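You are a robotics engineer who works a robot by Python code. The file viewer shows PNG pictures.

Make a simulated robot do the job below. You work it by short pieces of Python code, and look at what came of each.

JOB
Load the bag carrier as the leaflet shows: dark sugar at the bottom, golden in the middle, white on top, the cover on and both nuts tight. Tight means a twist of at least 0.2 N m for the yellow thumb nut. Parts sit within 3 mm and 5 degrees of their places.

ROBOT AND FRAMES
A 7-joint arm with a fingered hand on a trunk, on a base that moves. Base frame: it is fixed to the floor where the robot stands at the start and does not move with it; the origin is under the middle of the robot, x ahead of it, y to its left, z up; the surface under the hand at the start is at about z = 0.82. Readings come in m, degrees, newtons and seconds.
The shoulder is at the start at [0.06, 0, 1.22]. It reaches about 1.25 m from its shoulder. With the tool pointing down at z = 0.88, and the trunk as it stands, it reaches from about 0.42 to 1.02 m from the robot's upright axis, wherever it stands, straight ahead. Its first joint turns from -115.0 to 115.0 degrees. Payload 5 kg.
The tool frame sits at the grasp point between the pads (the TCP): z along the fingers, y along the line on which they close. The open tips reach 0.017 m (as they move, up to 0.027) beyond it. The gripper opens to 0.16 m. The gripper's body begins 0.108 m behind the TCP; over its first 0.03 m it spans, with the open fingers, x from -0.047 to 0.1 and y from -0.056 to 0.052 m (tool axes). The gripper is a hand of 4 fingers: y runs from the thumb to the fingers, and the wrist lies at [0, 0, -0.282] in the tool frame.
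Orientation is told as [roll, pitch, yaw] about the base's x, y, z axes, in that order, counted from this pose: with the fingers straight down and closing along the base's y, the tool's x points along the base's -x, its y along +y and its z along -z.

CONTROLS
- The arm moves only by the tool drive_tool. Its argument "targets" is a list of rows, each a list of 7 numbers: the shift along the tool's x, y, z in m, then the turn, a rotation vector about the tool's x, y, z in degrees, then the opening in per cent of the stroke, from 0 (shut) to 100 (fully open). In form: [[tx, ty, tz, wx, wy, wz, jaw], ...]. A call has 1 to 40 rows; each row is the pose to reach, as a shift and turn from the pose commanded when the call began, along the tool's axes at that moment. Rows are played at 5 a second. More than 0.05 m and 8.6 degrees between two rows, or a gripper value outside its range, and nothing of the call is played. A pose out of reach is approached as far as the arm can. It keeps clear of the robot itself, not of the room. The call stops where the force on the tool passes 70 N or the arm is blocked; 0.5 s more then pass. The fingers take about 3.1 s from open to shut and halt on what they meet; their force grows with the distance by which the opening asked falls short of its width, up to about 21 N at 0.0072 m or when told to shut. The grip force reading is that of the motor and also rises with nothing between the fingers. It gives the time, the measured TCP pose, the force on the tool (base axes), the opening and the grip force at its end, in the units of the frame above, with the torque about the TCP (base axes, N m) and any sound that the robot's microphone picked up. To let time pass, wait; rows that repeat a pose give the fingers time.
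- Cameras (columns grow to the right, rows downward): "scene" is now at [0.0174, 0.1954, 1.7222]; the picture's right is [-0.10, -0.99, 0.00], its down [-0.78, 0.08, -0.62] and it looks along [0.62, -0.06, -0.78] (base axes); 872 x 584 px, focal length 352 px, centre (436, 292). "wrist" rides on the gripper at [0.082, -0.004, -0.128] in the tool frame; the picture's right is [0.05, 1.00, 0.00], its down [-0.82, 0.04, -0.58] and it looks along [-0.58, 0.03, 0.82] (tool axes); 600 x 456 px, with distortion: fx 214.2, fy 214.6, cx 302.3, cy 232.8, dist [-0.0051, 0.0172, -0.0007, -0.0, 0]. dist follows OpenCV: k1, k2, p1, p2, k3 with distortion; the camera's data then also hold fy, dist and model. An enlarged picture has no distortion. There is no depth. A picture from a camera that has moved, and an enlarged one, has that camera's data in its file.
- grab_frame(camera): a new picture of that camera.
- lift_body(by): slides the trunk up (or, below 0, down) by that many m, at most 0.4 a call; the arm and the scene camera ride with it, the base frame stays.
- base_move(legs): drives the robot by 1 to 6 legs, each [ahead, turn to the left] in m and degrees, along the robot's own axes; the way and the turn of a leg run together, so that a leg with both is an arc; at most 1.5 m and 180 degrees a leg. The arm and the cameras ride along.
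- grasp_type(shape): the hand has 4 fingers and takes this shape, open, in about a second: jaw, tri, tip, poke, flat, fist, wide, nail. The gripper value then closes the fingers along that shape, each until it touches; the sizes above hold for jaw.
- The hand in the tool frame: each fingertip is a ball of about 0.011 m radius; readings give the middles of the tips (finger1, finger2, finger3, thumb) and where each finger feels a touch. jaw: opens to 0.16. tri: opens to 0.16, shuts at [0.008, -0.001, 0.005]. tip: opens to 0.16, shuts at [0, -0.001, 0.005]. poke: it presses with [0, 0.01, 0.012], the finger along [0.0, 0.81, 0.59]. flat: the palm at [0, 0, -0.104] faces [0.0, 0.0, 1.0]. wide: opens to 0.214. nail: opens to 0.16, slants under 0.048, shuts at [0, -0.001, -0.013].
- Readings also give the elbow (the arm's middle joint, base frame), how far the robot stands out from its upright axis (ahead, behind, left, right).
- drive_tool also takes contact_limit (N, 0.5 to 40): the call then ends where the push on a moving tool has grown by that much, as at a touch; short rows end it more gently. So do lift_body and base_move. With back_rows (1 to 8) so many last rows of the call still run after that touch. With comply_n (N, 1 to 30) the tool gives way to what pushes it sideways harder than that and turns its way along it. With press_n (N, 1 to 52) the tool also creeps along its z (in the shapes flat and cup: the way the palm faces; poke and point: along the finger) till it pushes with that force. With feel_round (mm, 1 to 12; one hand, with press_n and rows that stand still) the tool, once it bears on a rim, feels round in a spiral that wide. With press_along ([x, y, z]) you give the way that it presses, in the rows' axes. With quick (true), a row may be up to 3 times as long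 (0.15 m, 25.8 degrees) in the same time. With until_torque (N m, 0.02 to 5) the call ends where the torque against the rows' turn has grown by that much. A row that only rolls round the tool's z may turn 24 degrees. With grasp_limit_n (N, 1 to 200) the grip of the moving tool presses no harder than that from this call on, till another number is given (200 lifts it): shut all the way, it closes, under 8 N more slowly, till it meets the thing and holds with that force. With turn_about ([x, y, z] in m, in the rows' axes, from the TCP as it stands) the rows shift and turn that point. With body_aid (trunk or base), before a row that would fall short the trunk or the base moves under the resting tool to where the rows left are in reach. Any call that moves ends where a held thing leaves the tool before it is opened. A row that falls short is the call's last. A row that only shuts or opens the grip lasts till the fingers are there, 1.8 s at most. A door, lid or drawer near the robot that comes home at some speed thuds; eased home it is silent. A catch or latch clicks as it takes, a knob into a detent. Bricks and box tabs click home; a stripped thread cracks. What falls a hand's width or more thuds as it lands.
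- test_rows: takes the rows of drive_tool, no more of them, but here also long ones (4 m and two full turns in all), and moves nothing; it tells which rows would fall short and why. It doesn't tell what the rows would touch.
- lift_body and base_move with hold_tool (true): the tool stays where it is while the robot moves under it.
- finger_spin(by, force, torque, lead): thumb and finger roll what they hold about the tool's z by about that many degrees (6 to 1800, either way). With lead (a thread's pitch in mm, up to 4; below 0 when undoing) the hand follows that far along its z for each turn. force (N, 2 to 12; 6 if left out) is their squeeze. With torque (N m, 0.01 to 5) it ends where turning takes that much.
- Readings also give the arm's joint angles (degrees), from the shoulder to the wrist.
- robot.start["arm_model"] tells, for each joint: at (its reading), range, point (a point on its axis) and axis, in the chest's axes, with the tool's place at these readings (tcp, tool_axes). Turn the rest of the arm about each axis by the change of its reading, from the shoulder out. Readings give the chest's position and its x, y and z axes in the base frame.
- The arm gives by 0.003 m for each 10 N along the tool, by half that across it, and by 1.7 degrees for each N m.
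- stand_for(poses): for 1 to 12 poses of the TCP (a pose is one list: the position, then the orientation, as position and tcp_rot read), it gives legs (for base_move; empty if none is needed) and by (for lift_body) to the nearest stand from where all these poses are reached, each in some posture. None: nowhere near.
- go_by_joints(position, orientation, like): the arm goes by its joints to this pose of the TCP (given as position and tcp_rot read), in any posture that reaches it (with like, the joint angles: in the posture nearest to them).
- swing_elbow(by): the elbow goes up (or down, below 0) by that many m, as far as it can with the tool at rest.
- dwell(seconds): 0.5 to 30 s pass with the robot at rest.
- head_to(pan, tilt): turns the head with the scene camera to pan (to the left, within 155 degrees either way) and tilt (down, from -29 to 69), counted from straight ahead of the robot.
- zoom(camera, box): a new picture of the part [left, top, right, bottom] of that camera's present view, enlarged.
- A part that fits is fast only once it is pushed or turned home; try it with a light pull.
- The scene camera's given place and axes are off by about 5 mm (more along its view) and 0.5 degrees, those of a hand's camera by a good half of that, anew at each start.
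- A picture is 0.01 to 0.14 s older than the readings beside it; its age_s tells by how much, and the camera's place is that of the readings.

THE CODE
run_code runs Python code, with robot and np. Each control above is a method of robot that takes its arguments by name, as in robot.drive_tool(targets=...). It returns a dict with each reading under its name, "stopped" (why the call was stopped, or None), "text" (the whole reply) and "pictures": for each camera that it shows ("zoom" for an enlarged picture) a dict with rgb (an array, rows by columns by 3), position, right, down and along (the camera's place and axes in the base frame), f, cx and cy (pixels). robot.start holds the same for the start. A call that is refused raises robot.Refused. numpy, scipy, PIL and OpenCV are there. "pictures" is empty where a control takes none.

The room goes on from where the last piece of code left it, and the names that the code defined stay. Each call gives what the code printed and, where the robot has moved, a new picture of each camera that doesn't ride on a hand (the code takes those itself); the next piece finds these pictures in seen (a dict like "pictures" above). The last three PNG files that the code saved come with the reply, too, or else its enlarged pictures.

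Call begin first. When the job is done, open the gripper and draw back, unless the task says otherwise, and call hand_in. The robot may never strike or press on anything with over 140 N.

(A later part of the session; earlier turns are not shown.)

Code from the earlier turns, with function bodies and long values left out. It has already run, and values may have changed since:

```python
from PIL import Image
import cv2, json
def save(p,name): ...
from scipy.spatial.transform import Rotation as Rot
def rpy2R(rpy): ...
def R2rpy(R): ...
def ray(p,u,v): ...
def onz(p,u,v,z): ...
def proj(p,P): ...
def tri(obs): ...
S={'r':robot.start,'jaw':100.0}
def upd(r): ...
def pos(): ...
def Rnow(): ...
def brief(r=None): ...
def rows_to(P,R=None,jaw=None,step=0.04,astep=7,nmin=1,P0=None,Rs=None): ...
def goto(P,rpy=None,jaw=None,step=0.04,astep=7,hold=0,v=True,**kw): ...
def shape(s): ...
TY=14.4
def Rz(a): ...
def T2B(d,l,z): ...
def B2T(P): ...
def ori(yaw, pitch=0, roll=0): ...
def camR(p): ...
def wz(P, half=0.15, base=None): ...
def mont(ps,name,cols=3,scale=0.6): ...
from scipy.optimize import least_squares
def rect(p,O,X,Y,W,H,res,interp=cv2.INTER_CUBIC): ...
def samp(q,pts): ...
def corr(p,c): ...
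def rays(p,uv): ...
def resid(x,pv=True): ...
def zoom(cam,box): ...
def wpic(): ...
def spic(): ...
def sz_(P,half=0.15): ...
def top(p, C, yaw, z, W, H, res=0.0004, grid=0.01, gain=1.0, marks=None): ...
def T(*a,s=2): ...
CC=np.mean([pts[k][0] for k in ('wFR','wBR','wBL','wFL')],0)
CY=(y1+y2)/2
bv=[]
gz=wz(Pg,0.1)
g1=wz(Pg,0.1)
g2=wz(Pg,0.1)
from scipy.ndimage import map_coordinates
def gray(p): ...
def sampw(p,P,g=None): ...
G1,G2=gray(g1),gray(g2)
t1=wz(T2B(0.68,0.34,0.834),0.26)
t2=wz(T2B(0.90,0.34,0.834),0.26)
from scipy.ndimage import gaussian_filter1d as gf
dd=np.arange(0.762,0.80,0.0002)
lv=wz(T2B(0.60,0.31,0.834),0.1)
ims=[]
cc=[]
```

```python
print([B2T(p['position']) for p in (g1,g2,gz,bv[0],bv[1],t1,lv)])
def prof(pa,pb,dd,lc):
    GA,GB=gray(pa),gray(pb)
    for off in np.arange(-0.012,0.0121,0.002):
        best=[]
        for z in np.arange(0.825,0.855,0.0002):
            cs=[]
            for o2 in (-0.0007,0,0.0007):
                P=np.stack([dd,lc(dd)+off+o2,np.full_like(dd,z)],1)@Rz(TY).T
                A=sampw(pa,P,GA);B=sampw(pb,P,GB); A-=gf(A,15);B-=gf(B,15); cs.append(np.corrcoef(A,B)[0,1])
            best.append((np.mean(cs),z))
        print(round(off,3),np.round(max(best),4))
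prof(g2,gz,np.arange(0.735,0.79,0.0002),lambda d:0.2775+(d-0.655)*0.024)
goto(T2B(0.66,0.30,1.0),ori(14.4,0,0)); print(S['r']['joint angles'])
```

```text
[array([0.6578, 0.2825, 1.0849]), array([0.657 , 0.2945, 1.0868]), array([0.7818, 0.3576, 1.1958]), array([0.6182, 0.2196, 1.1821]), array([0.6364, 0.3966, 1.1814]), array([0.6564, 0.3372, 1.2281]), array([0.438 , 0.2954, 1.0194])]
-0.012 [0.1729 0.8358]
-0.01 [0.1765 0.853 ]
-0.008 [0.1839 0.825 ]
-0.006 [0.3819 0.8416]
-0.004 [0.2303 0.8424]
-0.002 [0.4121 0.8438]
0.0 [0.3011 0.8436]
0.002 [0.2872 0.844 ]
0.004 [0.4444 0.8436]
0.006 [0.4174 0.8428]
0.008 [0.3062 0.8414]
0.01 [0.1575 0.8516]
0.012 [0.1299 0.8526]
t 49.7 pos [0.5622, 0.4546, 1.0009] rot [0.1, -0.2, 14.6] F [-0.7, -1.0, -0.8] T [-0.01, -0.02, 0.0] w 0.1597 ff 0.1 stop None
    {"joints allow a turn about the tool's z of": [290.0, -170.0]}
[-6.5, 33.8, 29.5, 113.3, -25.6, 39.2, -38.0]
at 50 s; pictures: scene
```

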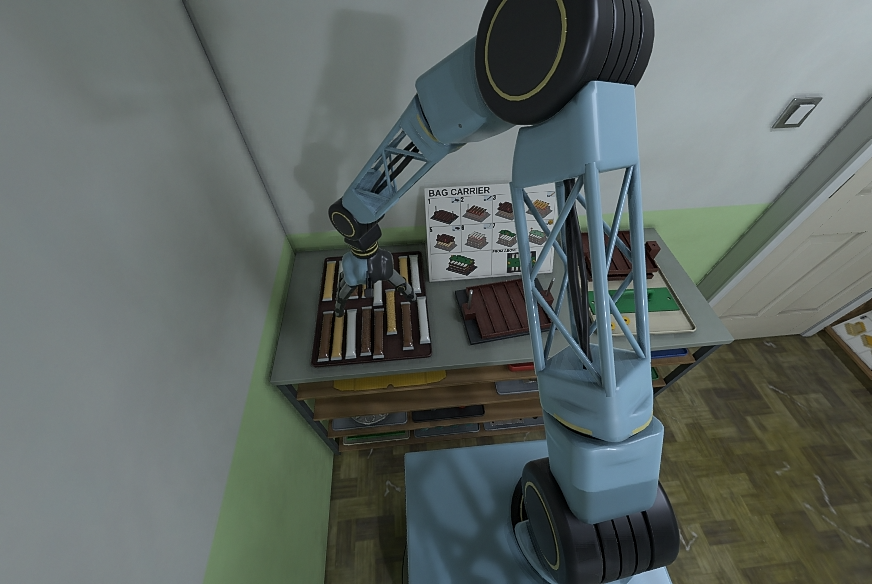

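```python
goto(T2B(0.62,0.22,1.10),ori(14.4,0,0))
goto(T2B(0.62,0.22,1.10),ori(14.4,40,0),hold=2); print(S['r']['joint angles'])
def toolview(p,xoff=0,res=0.0005):
    R=Rnow(); O=pos()+R@np.array([xoff,0.16,-0.17])
    im,_=rect(p,O,-R[:,1],R[:,2],0.30,0.21,res); im=np.ascontiguousarray(np.clip(im*1.4,0,255).astype(np.uint8))
    for y in np.arange(-0.14,0.161,0.02):
        u=int(round((0.16-y)/res)); cv2.line(im,(u,0),(u,im.shape[0]),(255,255,0) if abs(y)<1e-6 else (0,160,160),1); cv2.putText(im,str(int(round(y*1000))),(u+1,10),0,0.33,(0,255,255),1)
    for z in np.arange(-0.16,0.041,0.02):
        v=int(round((z+0.17)/res)); cv2.line(im,(0,v),(im.shape[1],v),(255,255,0) if abs(z)<1e-6 else (0,160,160),1); cv2.putText(im,str(int(round(z*1000))),(1,v-2),0,0.33,(0,255,255),1)
    return im
ims=[]
for sh in ('tip','tri','jaw','nail'):
    shape(sh); r=goto(pos(),jaw=16,hold=9,v=False); print(sh,r['grip_width'],r['fingertips'])
    p=sz_(pos()-Rnow()[:,2]*0.06,0.19); ims.append(toolview(p))
mont(ims,'a.png',cols=2,scale=1)
```

```text
t 51.0 pos [0.5473, 0.3689, 1.0995] rot [-0.1, -0.1, 14.2] F [0.9, 1.0, -0.5] T [-0.01, 0.0, 0.01] w 0.1597 ff 0.0 stop None
    {"joints allow a turn about the tool's z of": [300.0, -170.0]}
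t 52.7 pos [0.5446, 0.3694, 1.1004] rot [0.1, 40.2, 14.4] F [-0.2, -0.7, -0.5] T [0.01, 0.01, 0.01] w 0.1597 ff 0.1 stop None
    {'mean force': [-0.27, 0.12, 0.85], "joints allow a turn about the tool's z of": [290.0, -160.0]}
[7.0, 41.4, 36.1, 96.9, -4.5, 84.7, -58.7]
tip 0.0257 [[0.0306, 0.1257, -0.0152], [0.0004, 0.0228, 0.0061], [-0.0311, 0.1233, -0.012], [-0.0004, -0.0264, 0.0039]]
tri 0.026 [[0.0304, 0.023, 0.0059], [-0.0005, 0.0222, 0.0063], [-0.0293, 0.1235, -0.0131], [0.0004, -0.025, 0.0041]]
jaw 0.024 [[0.0303, 0.0236, 0.0058], [0.0001, 0.0227, 0.0068], [-0.0298, 0.0227, 0.0072], [0.0003, -0.0257, 0.0039]]
nail 0.0258 [[0.0297, 0.1256, -0.0147], [0.0004, 0.023, -0.0122], [-0.0293, 0.1252, -0.0151], [-0.0002, -0.0265, -0.0134]]
at 76 s; pictures: scene, a.png
```

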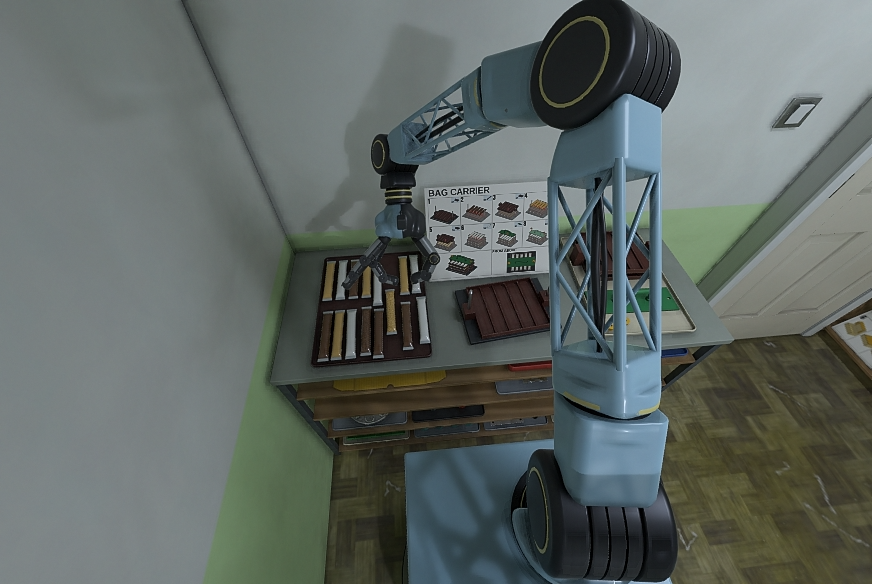

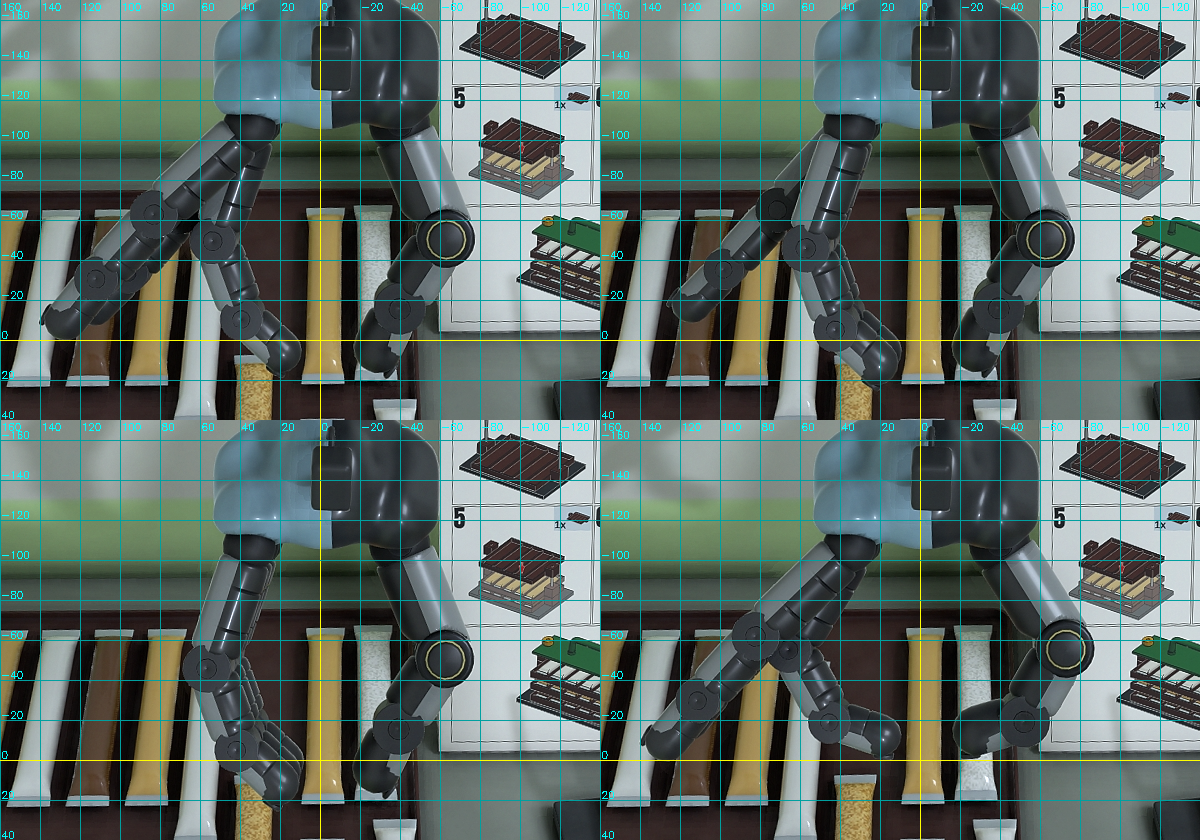

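```python
def endfit(p,E,yaw,dbg=None,res=0.0002):
    # E: approx middle of the seal's outer edge (3D); yaw: outward direction. returns refined point, width
    D=Rz(yaw)[:,0];L=Rz(yaw)[:,1];W=0.05;H=0.03
    O=E+L*W/2+D*0.012
    im,q=rect(p,O,-L,-D,W,H,res,cv2.INTER_LINEAR)
    g=cv2.GaussianBlur(im.min(2).astype(np.float32),(0,0),1)
    best=None
    # template: bright 30x7 mm strip with dark beyond
    w=int(0.030/res);h=int(0.006/res);m=int(0.0025/res)
    tp=-np.ones((h+m,w+2*m),np.float32); tp[m:,m:-m]=1
    sc=cv2.matchTemplate(g,tp,cv2.TM_CCOEFF_NORMED); _,mx,_,loc=cv2.minMaxLoc(sc)
    u0,v0=loc[0]+m,loc[1]+m
    def edge(pr,i0,sg):
        d=np.gradient(pr)*sg; lo=max(1,i0-10); hi=min(len(d)-1,i0+11); k=lo+np.argmax(d[lo:hi]); s=slice(max(0,k-4),k+5)
        ww=np.clip(d[s]-0.3*d[k],0,None); return (np.arange(len(d))[s]*ww).sum()/max(ww.sum(),1e-9)
    ve=edge(g[:,u0+15:u0+w-15].mean(1),v0,1)
    pr=g[int(ve)+5:int(ve)+22].mean(0); ul=edge(pr,u0,1); ur=edge(pr,u0+w,-1)
    if dbg is not None:
        im=np.ascontiguousarray(im); cv2.rectangle(im,(int(ul),int(ve)),(int(ur),int(ve)+30),(0,255,0),1); dbg.append(im)
    return O-L*res*(ul+ur)/2-D*res*ve,(ur-ul)*res,mx
def bagfit(p,C,yaw,z,dbg=None,p2=None,v=True):
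    C=np.array([C[0],C[1],z])
    for it in range(2):
        D=Rz(yaw)[:,0]
        F,wf,mf=endfit(p,C+D*0.085,yaw,dbg if it else None); N,wn,mn=endfit(p2 or p,C-D*0.085,yaw+180,dbg if it else None)
        C=(F+N)/2; yaw=np.degrees(np.arctan2(*(F-N)[[1,0]]))
    if v: print('bag T',B2T(C)[:2],'yaw %.2f len %.1f w %.1f %.1f q %.2f %.2f'%(yaw,np.linalg.norm(F-N)*1000,wn*1000,wf*1000,mn,mf))
    return C,yaw
bags={}
for n,(d,l) in dict(N1=(-21,128),N2=(-20,93),N3=(-19,55),N4=(-13,11),N5=(-24,-25),N6=(-5,-108),N7=(11,-157)).items():
    print(n,end=' '); bags[n]=bagfit(t1,T2B(0.69+d/1000,0.34+l/1000,0),TY+1,0.834)
for n,(d,l) in dict(F1=(-8,140),F2=(-7,99),F3=(-7,58),F4=(-6,17),F5=(-41,-19),F6=(-5,-105),F7=(-2,-142)).items():
    print(n,end=' '); bags[n]=bagfit(t2,T2B(0.89+d/1000,0.34+l/1000,0),TY+1,0.834)
print('M',end=' '); bags['M']=bagfit(t2,T2B(0.74,0.279,0),TY+1.5,0.834,p2=t1)
goto(T2B(0.62,0.22,1.08),ori(14.4,0,0),v=False)
shape('jaw')
C,yw=bags['N6']; G=C-Rz(yw)[:,0]*0.034
goto([G[0],G[1],0.93],ori(yw),jaw=19.5,hold=6)
p=wz(C,0.17); dbg=[]; bagfit(p,C,yw,0.834,dbg); save(p,'a.png'); mont(dbg,'b.png',scale=1)
```

```text
N1 bag T [0.6691 0.4687] yaw 15.09 len 169.5 w 29.8 30.0 q 0.96 0.95
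N2 bag T [0.6702 0.4332] yaw 15.12 len 169.5 w 29.7 30.2 q 0.96 0.95
N3 bag T [0.6709 0.3952] yaw 16.63 len 169.6 w 29.7 29.9 q 0.96 0.96
N4 bag T [0.6769 0.3517] yaw 15.36 len 169.4 w 29.6 29.8 q 0.95 0.96
N5 bag T [0.666  0.3151] yaw 14.52 len 169.6 w 29.7 30.0 q 0.96 0.95
N6 bag T [0.6851 0.2315] yaw 15.14 len 169.4 w 29.9 30.0 q 0.94 0.96
N7 bag T [0.7015 0.1822] yaw 15.15 len 169.4 w 29.7 29.6 q 0.89 0.93
F1 bag T [0.8821 0.48  ] yaw 15.09 len 170.0 w 29.9 30.0 q 0.96 0.95
F2 bag T [0.8826 0.4391] yaw 15.07 len 170.0 w 29.8 30.1 q 0.96 0.96
F3 bag T [0.8831 0.3981] yaw 15.06 len 169.9 w 29.8 29.8 q 0.96 0.96
F4 bag T [0.8835 0.3573] yaw 15.06 len 169.9 w 29.7 29.8 q 0.95 0.95
F5 bag T [0.8492 0.3209] yaw 15.19 len 169.8 w 29.6 29.9 q 0.95 0.95
F6 bag T [0.885  0.2346] yaw 15.07 len 169.8 w 29.8 30.0 q 0.92 0.95
F7 bag T [0.8879 0.1977] yaw 15.13 len 169.8 w 29.7 29.9 q 0.91 0.95
M bag T [0.7404 0.2791] yaw 16.28 len 170.2 w 29.7 30.1 q 0.93 0.96
t 81.1 pos [0.5728, 0.384, 0.9285] rot [-0.1, 0.0, 15.1] F [-0.4, -0.1, -0.6] T [0.01, -0.02, 0.0] w 0.0354 ff 0.1 stop None
    {'mean force': [0.26, 0.27, -0.4], "joints allow a turn about the tool's z of": [300.0, -160.0]}
bag T [0.6856 0.2318] yaw 15.12 len 169.7 w 29.7 29.9 q 0.97 0.96
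at 81 s; pictures: scene, a.png, b.png
```

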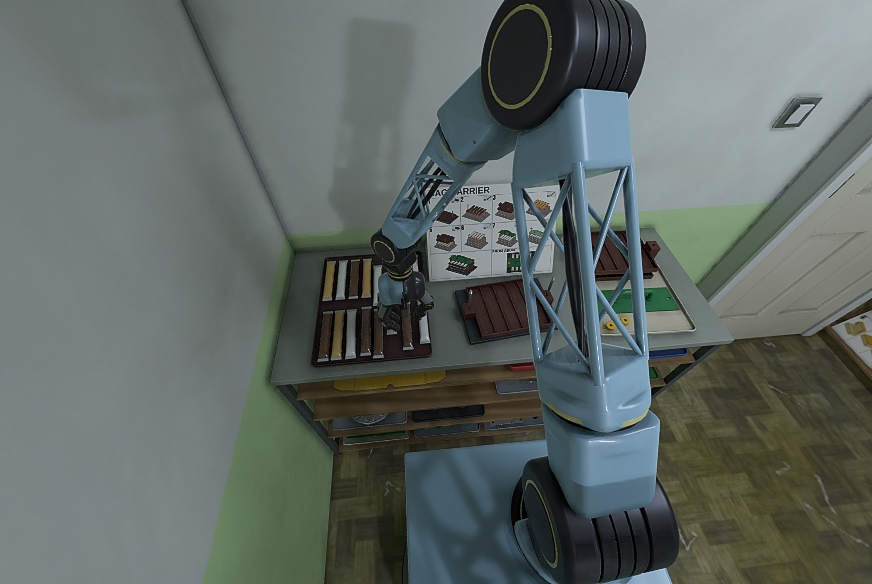

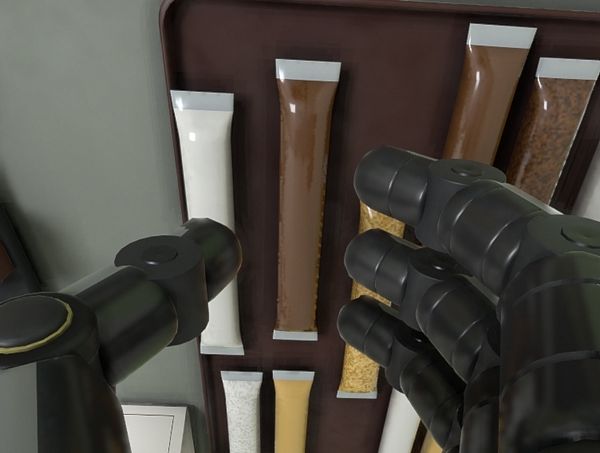

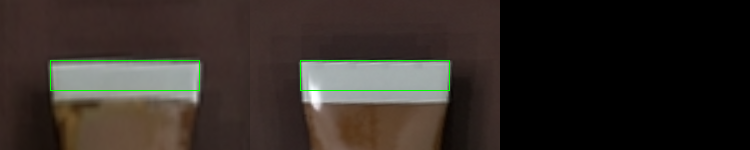

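```python
def fine(P,R,tol=0.0005,atol=0.3,n=3,v=False):
    for i in range(n):
        e=np.linalg.norm(np.array(P)-pos()); a=np.degrees(Rot.from_matrix(Rnow().T@R).magnitude())
        if e<tol and a<atol: break
        goto(P,R,hold=2,v=False)
    if v: brief()
def touches():
    r=S['r']; return {k:v for k,v in r.items() if 'touch' in k.lower() or 'feel' in k.lower()}
C,yw=bagfit(p,C,yw,0.834,v=False); G=C-Rz(yw)[:,0]*0.034
goto([G[0],G[1],0.872],ori(yw),hold=2); fine([G[0],G[1],0.872],ori(yw),v=True)
r=goto([G[0],G[1],0.838],ori(yw),step=0.003,contact_limit=3); print(r['text'])
p=wz(C,0.13); save(p,'a.png'); save(sz_(C,0.12),'b.png')
```

```text
t 82.1 pos [0.5744, 0.3877, 0.8742] rot [-0.1, 0.0, 15.0] F [-0.4, 0.1, 0.0] T [0.0, 0.01, 0.0] w 0.0309 ff 0.0 stop None
    {'mean force': [0.5, 0.1, -0.83], "joints allow a turn about the tool's z of": [300.0, -160.0]}
t 84.2 pos [0.5723, 0.3854, 0.8729] rot [0.4, -0.1, 15.7] F [-0.3, -1.1, 0.2] T [0.02, -0.02, 0.03] w 0.0312 ff 0.0 stop None
    {'mean force': [-0.11, -0.25, -0.01], "joints allow a turn about the tool's z of": [300.0, -160.0]}
t 87.0 pos [0.5728, 0.386, 0.8452] rot [-0.2, 0.1, 15.1] F [-0.6, 1.2, 0.9] T [-0.02, -0.02, 0.0] w 0.0297 ff 0.0 stop stopped in row 11: the force on the tool changed by as much as was asked; the commanded pose now lies on the row's line, as far along as the tool got
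    {'touch': [None, None, None, [0.0006, -0.0402, 0.0057]], "joints allow a turn about the tool's z of": [300.0, -170.0], 'stopped in row 11': "the force on the tool changed by as much as was asked; the commanded pose now lies on the row's line, as far along as the tool got"}
time_s: 87.0
position: [0.5728, 0.386, 0.8452]
tcp_rot: [-0.2, 0.1, 15.1]
wrist_force: [-0.6, 1.2, 0.9]
wrist_torque: [-0.02, -0.02, 0.0]
grip_width: 0.0297
finger_force: 0.0
shape: jaw
fingertips: [[0.0302, 0.0256, 0.0069], [0.0, 0.0262, 0.0066], [-0.03, 0.0261, 0.0071], [-0.0005, -0.0272, 0.0039]]
touch: [-, -, -, [0.0006, -0.0402, 0.0057]]
joint angles: [-10.3, 45.1, 16.8, 118.2, -34.2, 21.6, -35.9]
elbow: [0.4807, 0.2056, 1.5444]
joints allow a turn about the tool's z of: [300.0, -170.0]
trunk travel left (down, up): [-0.575, 0.415]
robot x, y, heading: [0.0801, 0.0244, 14.4]
stands out: [0.636, 0.31, 0.35, 0.35]
chest position: [0.0787, 0.0205, 1.2208]
chest axes: [[0.968, 0.251, -0.0001], [-0.251, 0.968, -0.0002], [0.0, 0.0003, 1.0]]
head pan, tilt: [-5.7, 51.6]
stopped in row 11: the force on the tool changed by as much as was asked; the commanded pose now lies on the row's line, as far along as the tool got
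at 87 s; pictures: scene, a.png, b.png
```

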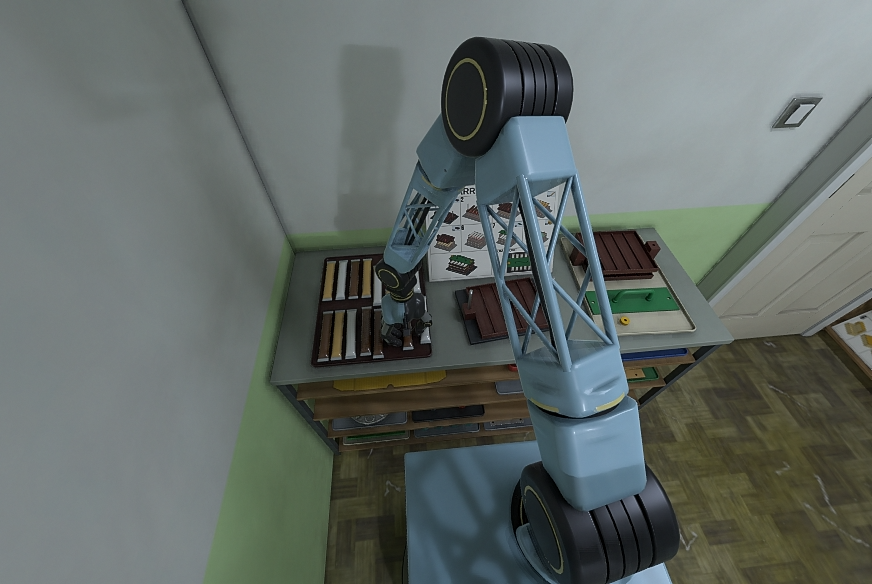

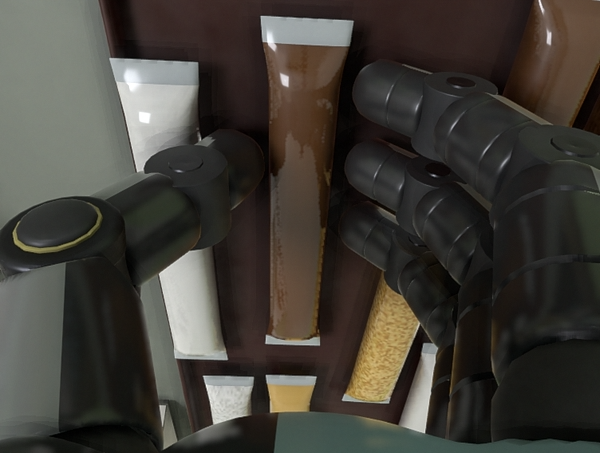

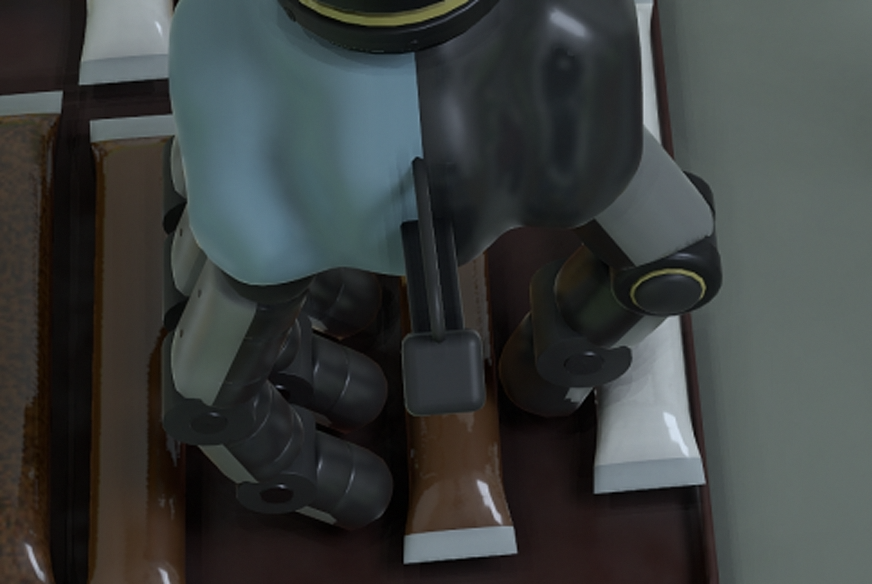

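```python
def grip(j,limit=None,n=3,v=True):
    kw={} if limit is None else dict(grasp_limit_n=limit)
    r=upd(robot.drive_tool(targets=[[0,0,0,0,0,0,float(j)]]*n,**kw)); S['jaw']=j
    if v: brief(r); print('    tips',r['fingertips'])
    return r
grip(0,6,n=4)
p=wz(C,0.13); save(p,'a.png')
```

```text
t 88.5 pos [0.5732, 0.3853, 0.8458] rot [-0.1, 0.1, 15.1] F [-1.0, 0.8, 0.4] T [-0.01, -0.01, 0.02] w 0.0212 ff 6.1 stop None
    {'mean force': [-0.11, 0.18, 0.42], 'touch': [[0.03, 0.0135, 0.0079], [-0.0003, 0.0121, 0.0081], [-0.0298, 0.0119, 0.0081], [-0.0003, -0.0129, 0.0067]], "joints allow a turn about the tool's z of": [300.0, -170.0]}
    tips [[0.0301, 0.0223, 0.0057], [0.0002, 0.021, 0.0059], [-0.0302, 0.0212, 0.0064], [-0.0002, -0.0232, 0.004]]
at 89 s; pictures: scene, a.png
```

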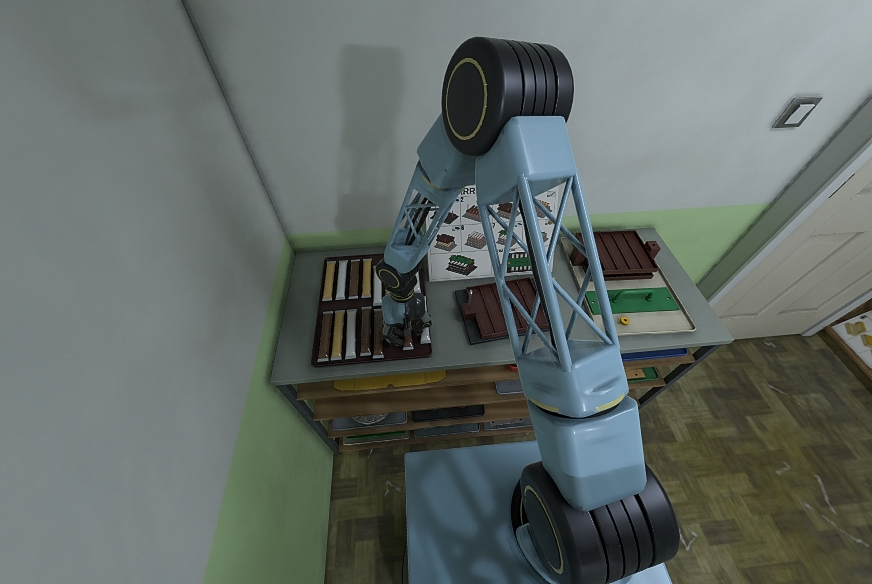

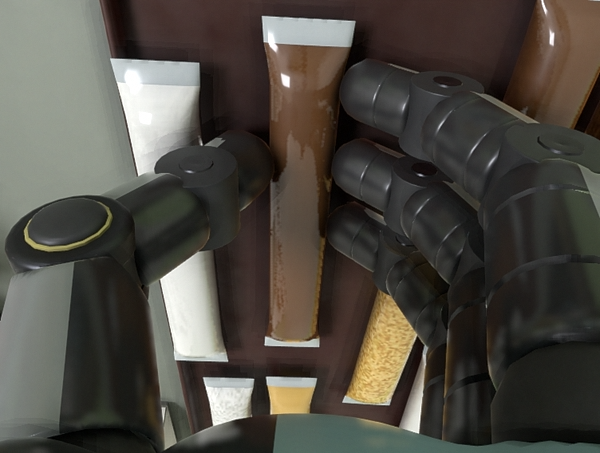

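```python
P=pos(); r=goto(P+[0,0,0.02],step=0.004,hold=2); 
p=wz(C+[0,0,0.02],0.13); save(p,'a.png'); dbg=[]
bagfit(p,C,yw,0.834+pos()[2]-P[2],dbg); mont(dbg,'b.png',scale=1); print(r['fingertips'])
```

```text
t 90.2 pos [0.5744, 0.3854, 0.8654] rot [-0.1, 0.1, 15.1] F [1.0, -0.4, -0.5] T [0.0, 0.0, -0.01] w 0.0212 ff 6.2 stop None
    {'mean force': [0.07, -0.03, -0.36], 'touch': [[0.0297, 0.0126, 0.0076], [0.0004, 0.012, 0.0085], [-0.03, 0.012, 0.0085], [0.0001, -0.013, 0.0066]], "joints allow a turn about the tool's z of": [300.0, -160.0]}
bag T [0.6849 0.2308] yaw 14.73 len 168.0 w 29.8 29.6 q 0.97 0.85
[[0.0301, 0.0223, 0.0057], [0.0002, 0.021, 0.0059], [-0.0302, 0.0212, 0.0064], [-0.0002, -0.0232, 0.004]]
at 90 s; pictures: scene, a.png, b.png
```

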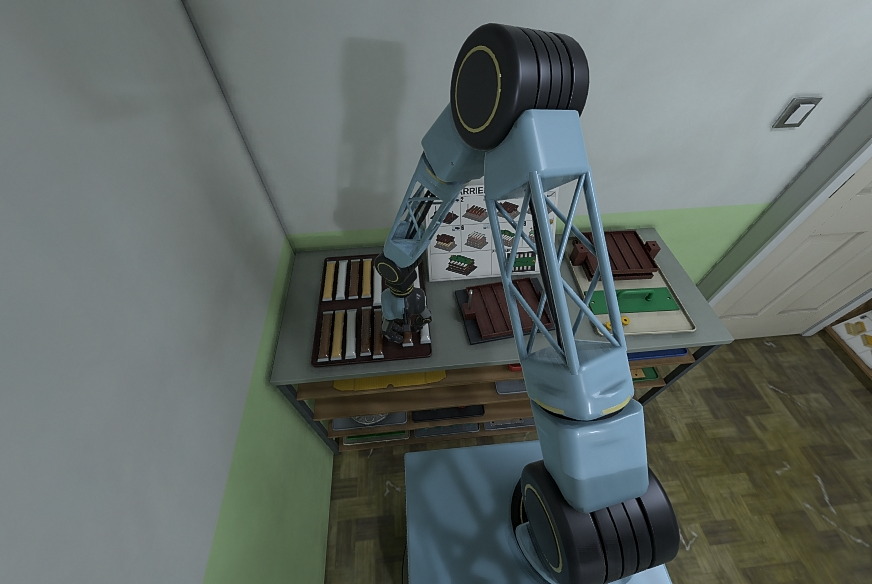

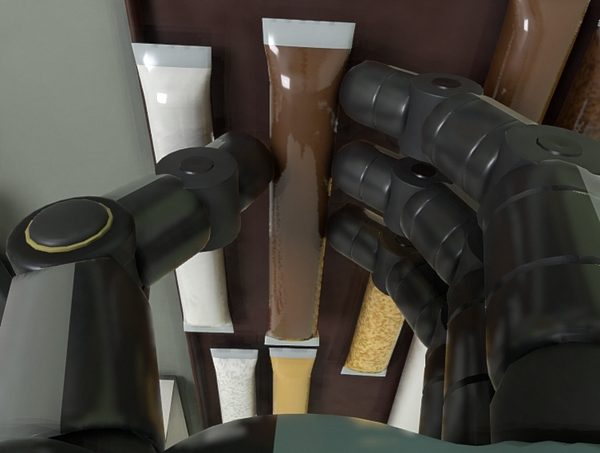

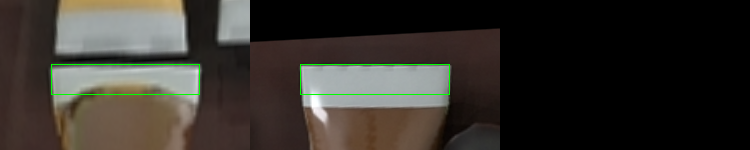

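```python
def C2B(a,l,z): return np.array([CC[0],CC[1],0])+Rz(CY)@np.array([a,l,z],float)
def B2C(P): return Rz(-CY)@(np.array(P,float)-np.array([CC[0],CC[1],0]))
def yawof(R): return np.degrees(np.arctan2(-R[1,0],-R[0,0]))
def inhand(off,dz,save_=None):
    # off: bag centre along the tool's -x; dz: seal height below TCP. returns bag centre in tool frame, and yaw relative to tool
    R=Rnow();P=pos(); C=P-R[:,0]*off+R[:,2]*dz; yw=yawof(R)
    p=wz(C+R[:,0]*0.03,0.15); dbg=[]; D=Rz(yw)[:,0]
    z=P[2]-dz
    N,wn,mn=endfit(p,np.array([*(C-D*0.085)[:2],z]),yw+180,dbg); N,wn,mn=endfit(p,N,yw+180)
    F,wf,mf=endfit(p,np.array([*(N+D*0.17)[:2],z]),yw,dbg)
    o=p['position']; dN=N-o; dF=F-o
    t=least_squares(lambda t:np.linalg.norm(o+dF*t[0]-N)-0.17,[1.0]).x[0]; F2=o+dF*t
    Cc=(N+F2)/2; y=np.degrees(np.arctan2(*(F2-N)[[1,0]]))
    ct=R.T@(Cc-P); dy=(y-yw+180)%360-180
    print('inhand centre(tool mm)',ct*1000,'dyaw %.2f  far end dz %.1f  w %.1f %.1f q %.2f %.2f'%(dy,(F2[2]-N[2])*1000,wn*1000,wf*1000,mn,mf))
    if save_: save(p,save_)
    return ct,dy,dbg
goto([*pos()[:2],1.0],step=0.025)
ct,dy,_=inhand(0.034,0.0118)
def target(ch,ct,dy,z,flip=False):
    R=ori(CY-dy-(180 if flip else 0)); Cb=C2B(0,ch*0.0418,0); P=Cb-R@ct; P[2]=z; return P,R
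Pt,Rt=target(-2,ct,dy,1.0)
goto(Pt,Rt,step=0.03,hold=2)
ct,dy,_=inhand(0.034,0.0118,'a.png')
Pt,Rt=target(-2,ct,dy,0.905)
goto(Pt,Rt,step=0.01,contact_limit=4); fine(Pt,Rt,v=True); print(B2C(pos()))
save(wz(C2B(0,-0.0836,0.86),0.17),'b.png'); save(sz_(C2B(0,-0.08,0.88),0.13),'c.png')
```

```text
t 91.9 pos [0.5715, 0.3864, 0.9994] rot [-0.1, 0.1, 15.1] F [0.3, 0.3, -0.4] T [-0.01, 0.04, 0.0] w 0.0212 ff 6.3 stop None
    {'touch': [[0.0295, 0.0128, 0.0076], [-0.0001, 0.0124, 0.0075], [-0.03, 0.0128, 0.0095], [0.0001, -0.0136, 0.0063]], "joints allow a turn about the tool's z of": [290.0, -160.0]}
inhand centre(tool mm) [-34.3876  -0.3961  12.2956] dyaw -0.30  far end dz -1.1  w 29.8 29.8 q 0.96 0.92
t 95.3 pos [0.7165, 0.0075, 1.0019] rot [0.0, -0.2, 21.0] F [0.6, -0.8, -0.1] T [-0.01, 0.02, -0.01] w 0.0212 ff 6.4 stop None
    {'mean force': [0.29, -0.55, -0.43], 'touch': [[0.0305, 0.0131, 0.0087], [-0.0002, 0.0117, 0.0078], [-0.03, 0.0116, 0.0088], [0.0001, -0.0129, 0.007]], "joints allow a turn about the tool's z of": [340.0, -110.0]}
inhand centre(tool mm) [-35.6929  -3.1737  10.4632] dyaw -2.48  far end dz 2.9  w 29.5 31.1 q 0.96 0.36
t 99.6 pos [0.7121, 0.0136, 0.9038] rot [-0.1, 0.1, 23.5] F [-0.1, 0.2, 0.1] T [-0.02, 0.04, 0.02] w 0.0212 ff 6.1 stop None
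    {'touch': [[0.0299, 0.0136, 0.0078], [0.0001, 0.0123, 0.0078], [-0.0302, 0.0125, 0.0084], [-0.0002, -0.012, 0.0073]], "joints allow a turn about the tool's z of": [340.0, -110.0]}
t 101.7 pos [0.7136, 0.0118, 0.9046] rot [0.0, 0.1, 23.5] F [-0.4, 0.7, -0.1] T [0.0, 0.02, 0.01] w 0.0212 ff 5.6 stop None
    {'mean force': [-0.02, -0.16, -0.71], 'touch': [[0.0304, 0.0131, 0.0079], [-0.0001, 0.0122, 0.0082], [-0.0303, 0.0117, 0.009], [0.0001, -0.0125, 0.0075]], "joints allow a turn about the tool's z of": [340.0, -110.0]}
[-0.0355 -0.0823  0.9046]
at 102 s; pictures: scene, a.png, b.png, c.png
```

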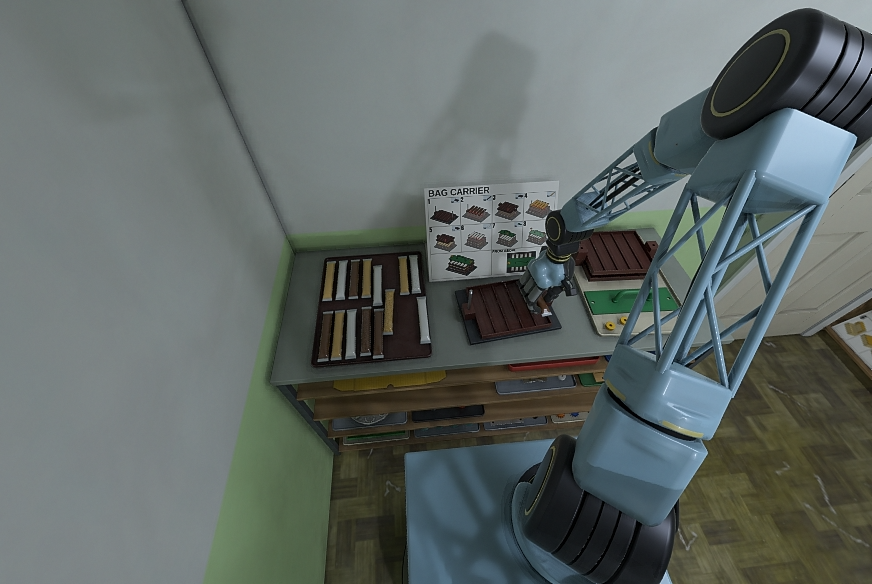

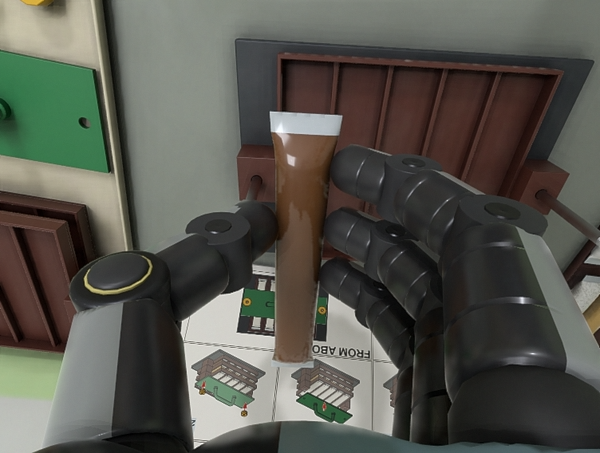

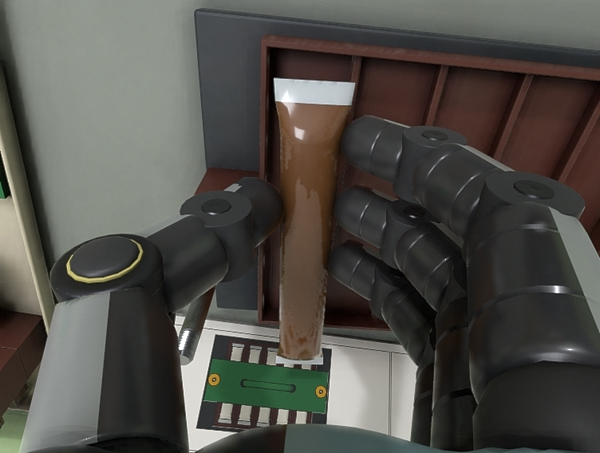

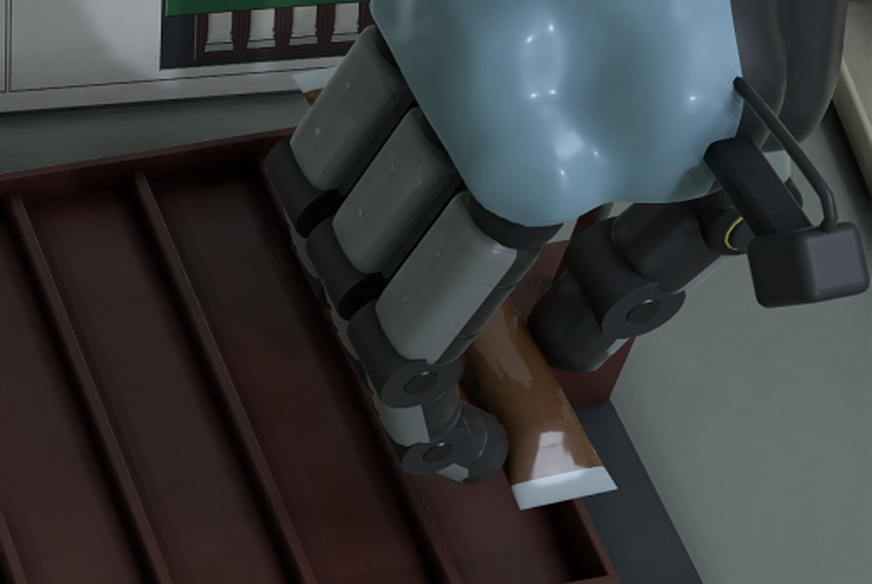

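```python
ct=np.array([-0.0344,-0.0004,0.0123]); dy=-0.3
Pt,Rt=target(-2,ct,dy,0.89)
goto(Pt,Rt,step=0.005,astep=2,hold=2); print(B2C(pos()))
fine(Pt,Rt,v=True); print(B2C(pos()))
Pt[2]=0.866
goto(Pt,Rt,step=0.003,contact_limit=2.5); print(B2C(pos()))
inhand(0.034,0.0118,'a.png'); save(sz_(C2B(0,-0.08,0.86),0.11),'c.png')
```

```text
t 102.8 pos [0.7147, 0.013, 0.8898] rot [-0.1, -0.4, 21.6] F [-0.9, 0.9, -0.1] T [-0.02, -0.02, -0.01] w 0.0212 ff 6.0 stop None
    {'mean force': [0.06, -0.15, -0.9], 'touch': [[0.0301, 0.0133, 0.0079], [0.0, 0.0123, 0.0082], [-0.0301, 0.0119, 0.0091], [0.0, -0.013, 0.0071]], "joints allow a turn about the tool's z of": [340.0, -110.0]}
[-0.0341 -0.0816  0.8898]
t 105.1 pos [0.7148, 0.0128, 0.8903] rot [0.4, -0.3, 21.5] F [0.3, 0.0, -1.1] T [0.0, 0.02, 0.03] w 0.021 ff 5.8 stop None
    {'mean force': [-0.07, -0.36, -0.41], 'touch': [[0.0306, 0.0132, 0.0079], [0.0, 0.0123, 0.0087], [-0.03, 0.0115, 0.008], [-0.0004, -0.0126, 0.0075]], "joints allow a turn about the tool's z of": [340.0, -110.0]}
[-0.034  -0.0818  0.8903]
t 107.6 pos [0.7153, 0.0111, 0.8688] rot [-0.1, -0.1, 21.6] F [0.1, 0.7, 1.0] T [-0.03, -0.02, -0.03] w 0.0208 ff 5.2 stop stopped in row 9: the force on the tool changed by as much as was asked; the commanded pose now lies on the row's line, as far along as the tool got
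    {'touch': [[0.0296, 0.0127, 0.0079], [0.0004, 0.0127, 0.0091], [-0.0303, 0.0123, 0.0073], [0.0002, -0.0147, 0.0091]], "joints allow a turn about the tool's z of": [340.0, -110.0], 'stopped in row 9': "the force on the tool changed by as much as was asked; the commanded pose now lies on the row's line, as far along as the tool got"}
[-0.0342 -0.0836  0.8688]
inhand centre(tool mm) [-34.9348  -0.6702  13.3724] dyaw -0.28  far end dz -3.0  w 29.8 29.3 q 0.96 0.75
at 108 s; pictures: scene, a.png, c.png
```

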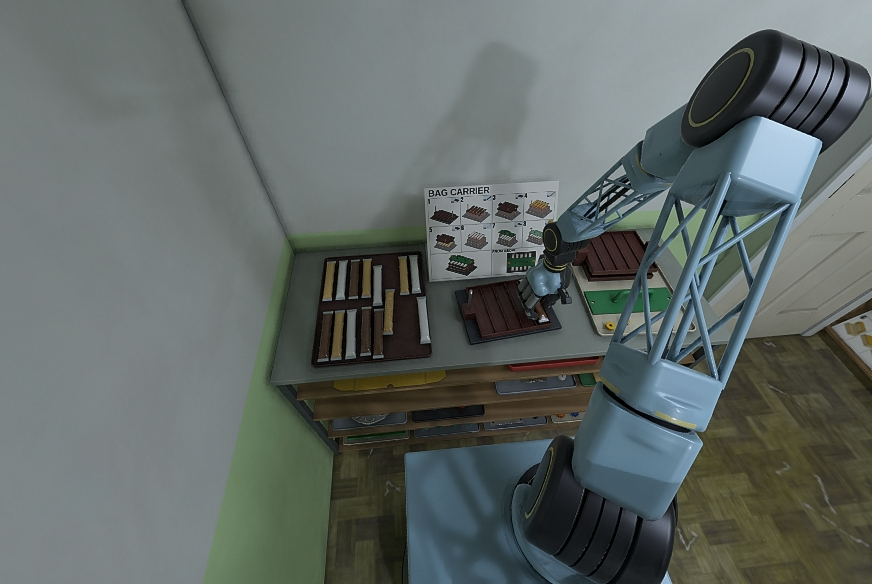

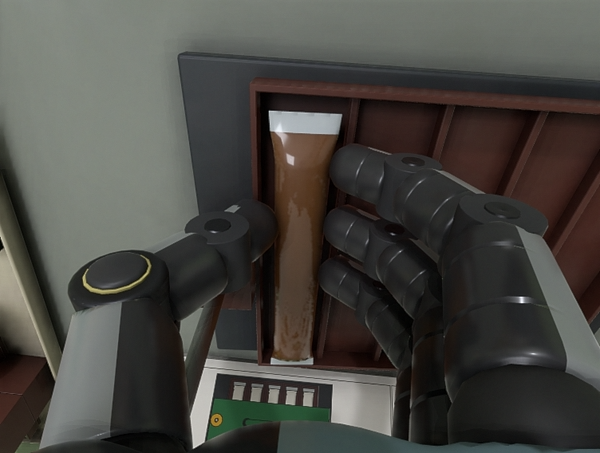

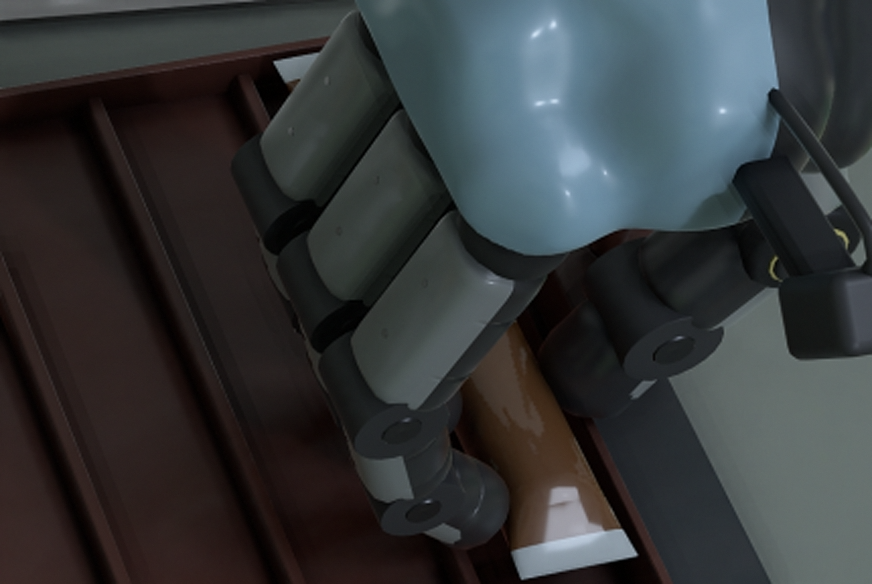

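```python
robot.drive_tool(targets=[[0,0,-0.0015,0,0,0,0]]*2)
grip(19,n=3)
goto(pos()+[0,0,0.02],step=0.005,contact_limit=4)
goto([*pos()[:2],1.0],step=0.025,hold=1)
def check(ch,z,p=None,flip=False):
    p=p or wz(C2B(0,ch*0.0418,z),0.17)
    dbg=[]; Cb,y=bagfit(p,C2B(0,ch*0.0418,0),CY,z,dbg); e=B2C(Cb)
    print('channel',ch,'err along %.1f across %.1f yaw %.2f'%(e[0]*1000,(e[1]-ch*0.0418)*1000,y-CY)); return p,dbg
goto(C2B(0.0,-0.04,1.02),ori(CY,15),jaw=60,hold=4)
p=wz(C2B(0,0,0.847),0.17); check(-2,0.847,p); save(p,'a.png')
Image.fromarray(top(p,CC,CY,0.847,0.30,0.22,gain=1.3)).save('b.png')
```

```text
t 109.7 pos [0.7158, 0.0108, 0.8704] rot [0.0, -0.1, 21.6] F [-0.8, -0.6, 0.9] T [0.0, 0.03, 0.0] w 0.029 ff 0.1 stop None
    {'mean force': [-0.06, 0.17, -0.27], "joints allow a turn about the tool's z of": [340.0, -110.0]}
    tips [[0.0297, 0.0246, 0.0055], [0.0001, 0.0265, 0.0066], [-0.0303, 0.0262, 0.0072], [0.0001, -0.0281, 0.0039]]
t 111.1 pos [0.7147, 0.0108, 0.8891] rot [-0.1, -0.1, 21.6] F [-0.7, 0.4, -0.2] T [0.02, 0.0, 0.0] w 0.0299 ff 0.0 stop None
    {"joints allow a turn about the tool's z of": [340.0, -110.0]}
t 112.6 pos [0.7136, 0.0107, 1.0001] rot [0.0, -0.1, 21.6] F [0.1, 0.4, -0.5] T [-0.01, 0.03, 0.0] w 0.0299 ff 0.0 stop None
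    {"joints allow a turn about the tool's z of": [340.0, -110.0]}
t 114.0 pos [0.7344, 0.0647, 1.0204] rot [-0.2, 15.2, 20.7] F [0.0, -1.0, 0.1] T [0.01, 0.0, -0.01] w 0.0948 ff 0.0 stop None
    {'mean force': [0.03, 0.06, 0.41], "joints allow a turn about the tool's z of": [330.0, -120.0]}
bag T [ 0.7296 -0.1632] yaw 21.26 len 170.4 w 29.9 30.1 q 0.96 0.97
channel -2 err along 0.1 across 0.0 yaw 0.26
at 114 s; pictures: scene, a.png, b.png
```

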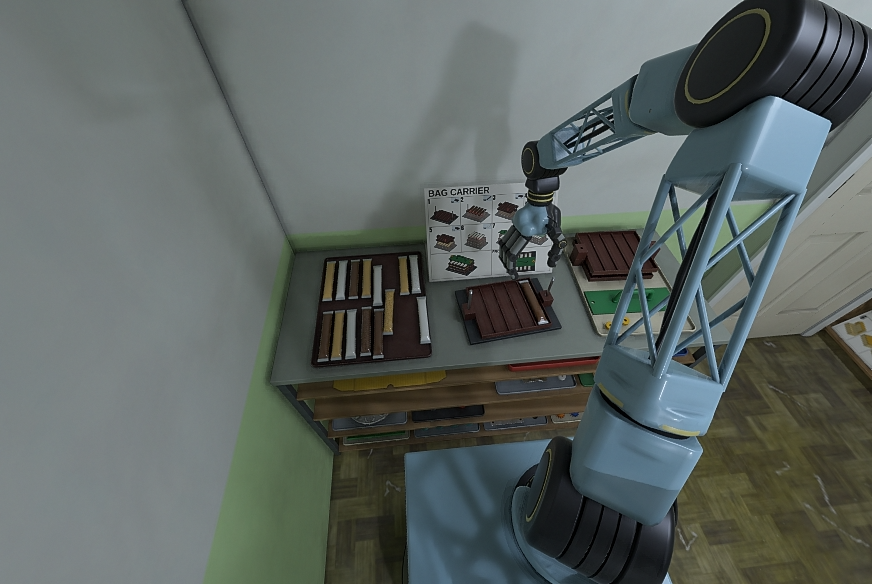

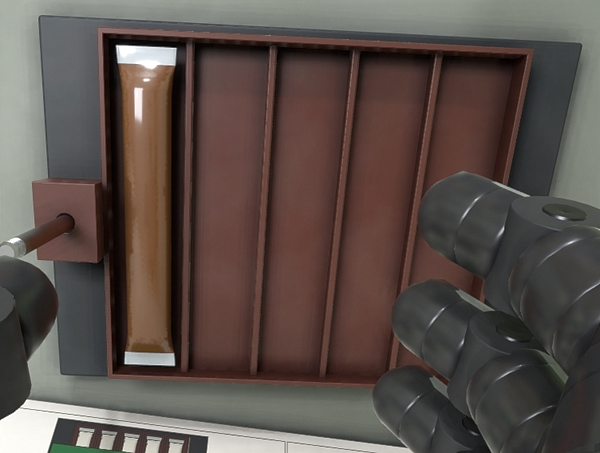

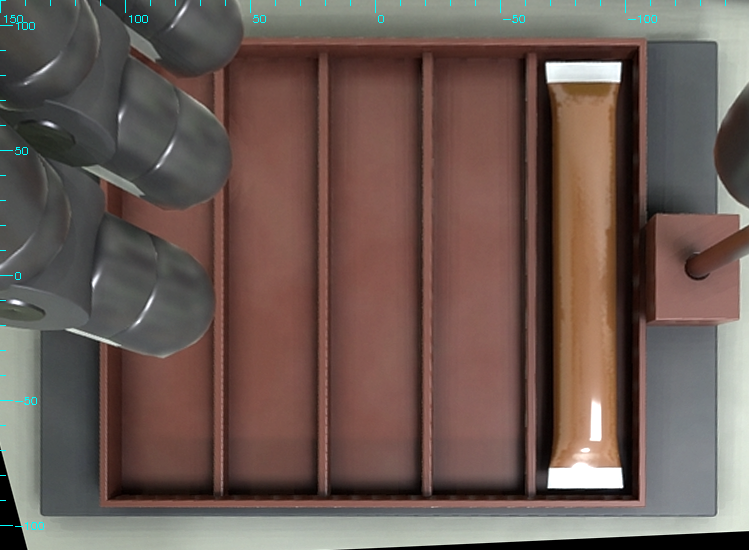

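```python
def safe_to(P,R,jaw=None,zs=1.0,step=0.04,hold=1):
    # up, across, (down is left to the caller)
    if pos()[2]<zs-0.005: goto([*pos()[:2],zs],step=0.025,v=False)
    return goto(P,R,jaw=jaw,step=step,hold=hold,v=False)
def survey(names=None,rows='NF',sv=True):
    global t1,t2
    ims=[]
    for rw,d,dc in (('N',0.70,0.68),('F',0.85,0.89)):
        if rw not in rows: continue
        safe_to(T2B(d,0.34,1.08),ori(TY,15),jaw=100,hold=3)
        if S['r']['grip_width']<0.155: goto(pos(),hold=5,v=False)
        p=wz(T2B(dc,0.34,0.834),0.27)
        if rw=='N': t1=p
        else: t2=p
        ims.append(top(p,T2B(dc+0.005,0.34,0),TY,0.834,0.40,0.26,res=0.0005,gain=1.3))
    for n in list(bags):
        if n[0] in rows or (n=='M' and rows=='NF'):
            print(n,end=' '); bags[n]=bagfit(t1 if n[0]=='N' else t2,*bags[n],0.834,p2=t1 if n[0] in 'NM' else t2)
    if sv: mont(ims[::-1],'a.png',cols=1,scale=1)
del bags['N6']
survey()
```

```text
N1 bag T [0.6698 0.4687] yaw 15.07 len 169.6 w 29.8 30.1 q 0.96 0.96
N2 bag T [0.6709 0.4332] yaw 15.11 len 169.5 w 29.7 30.0 q 0.96 0.95
N3 bag T [0.6715 0.3951] yaw 16.57 len 169.5 w 29.7 29.9 q 0.95 0.96
N4 bag T [0.6776 0.3517] yaw 15.31 len 169.4 w 29.6 29.9 q 0.95 0.96
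N5 bag T [0.6667 0.3152] yaw 14.44 len 169.5 w 29.6 30.1 q 0.96 0.95
N7 bag T [0.7022 0.1806] yaw 15.11 len 169.3 w 29.8 29.7 q 0.88 0.92
F1 bag T [0.8808 0.4793] yaw 15.11 len 169.6 w 29.9 30.1 q 0.96 0.95
F2 bag T [0.8813 0.4383] yaw 15.06 len 169.5 w 29.7 29.9 q 0.96 0.95
F3 bag T [0.8819 0.3975] yaw 15.12 len 169.6 w 29.6 29.9 q 0.96 0.95
F4 bag T [0.8823 0.3565] yaw 15.11 len 169.5 w 29.8 29.7 q 0.95 0.96
F5 bag T [0.8481 0.3203] yaw 15.33 len 169.5 w 29.5 30.0 q 0.95 0.94
F6 bag T [0.8839 0.2341] yaw 15.19 len 169.4 w 29.7 30.0 q 0.92 0.95
F7 bag T [0.8868 0.1974] yaw 15.25 len 169.2 w 29.8 29.8 q 0.91 0.95
M bag T [0.7406 0.2845] yaw 11.72 len 168.7 w 29.7 29.9 q 0.87 0.95
at 119 s; pictures: scene, a.png
```

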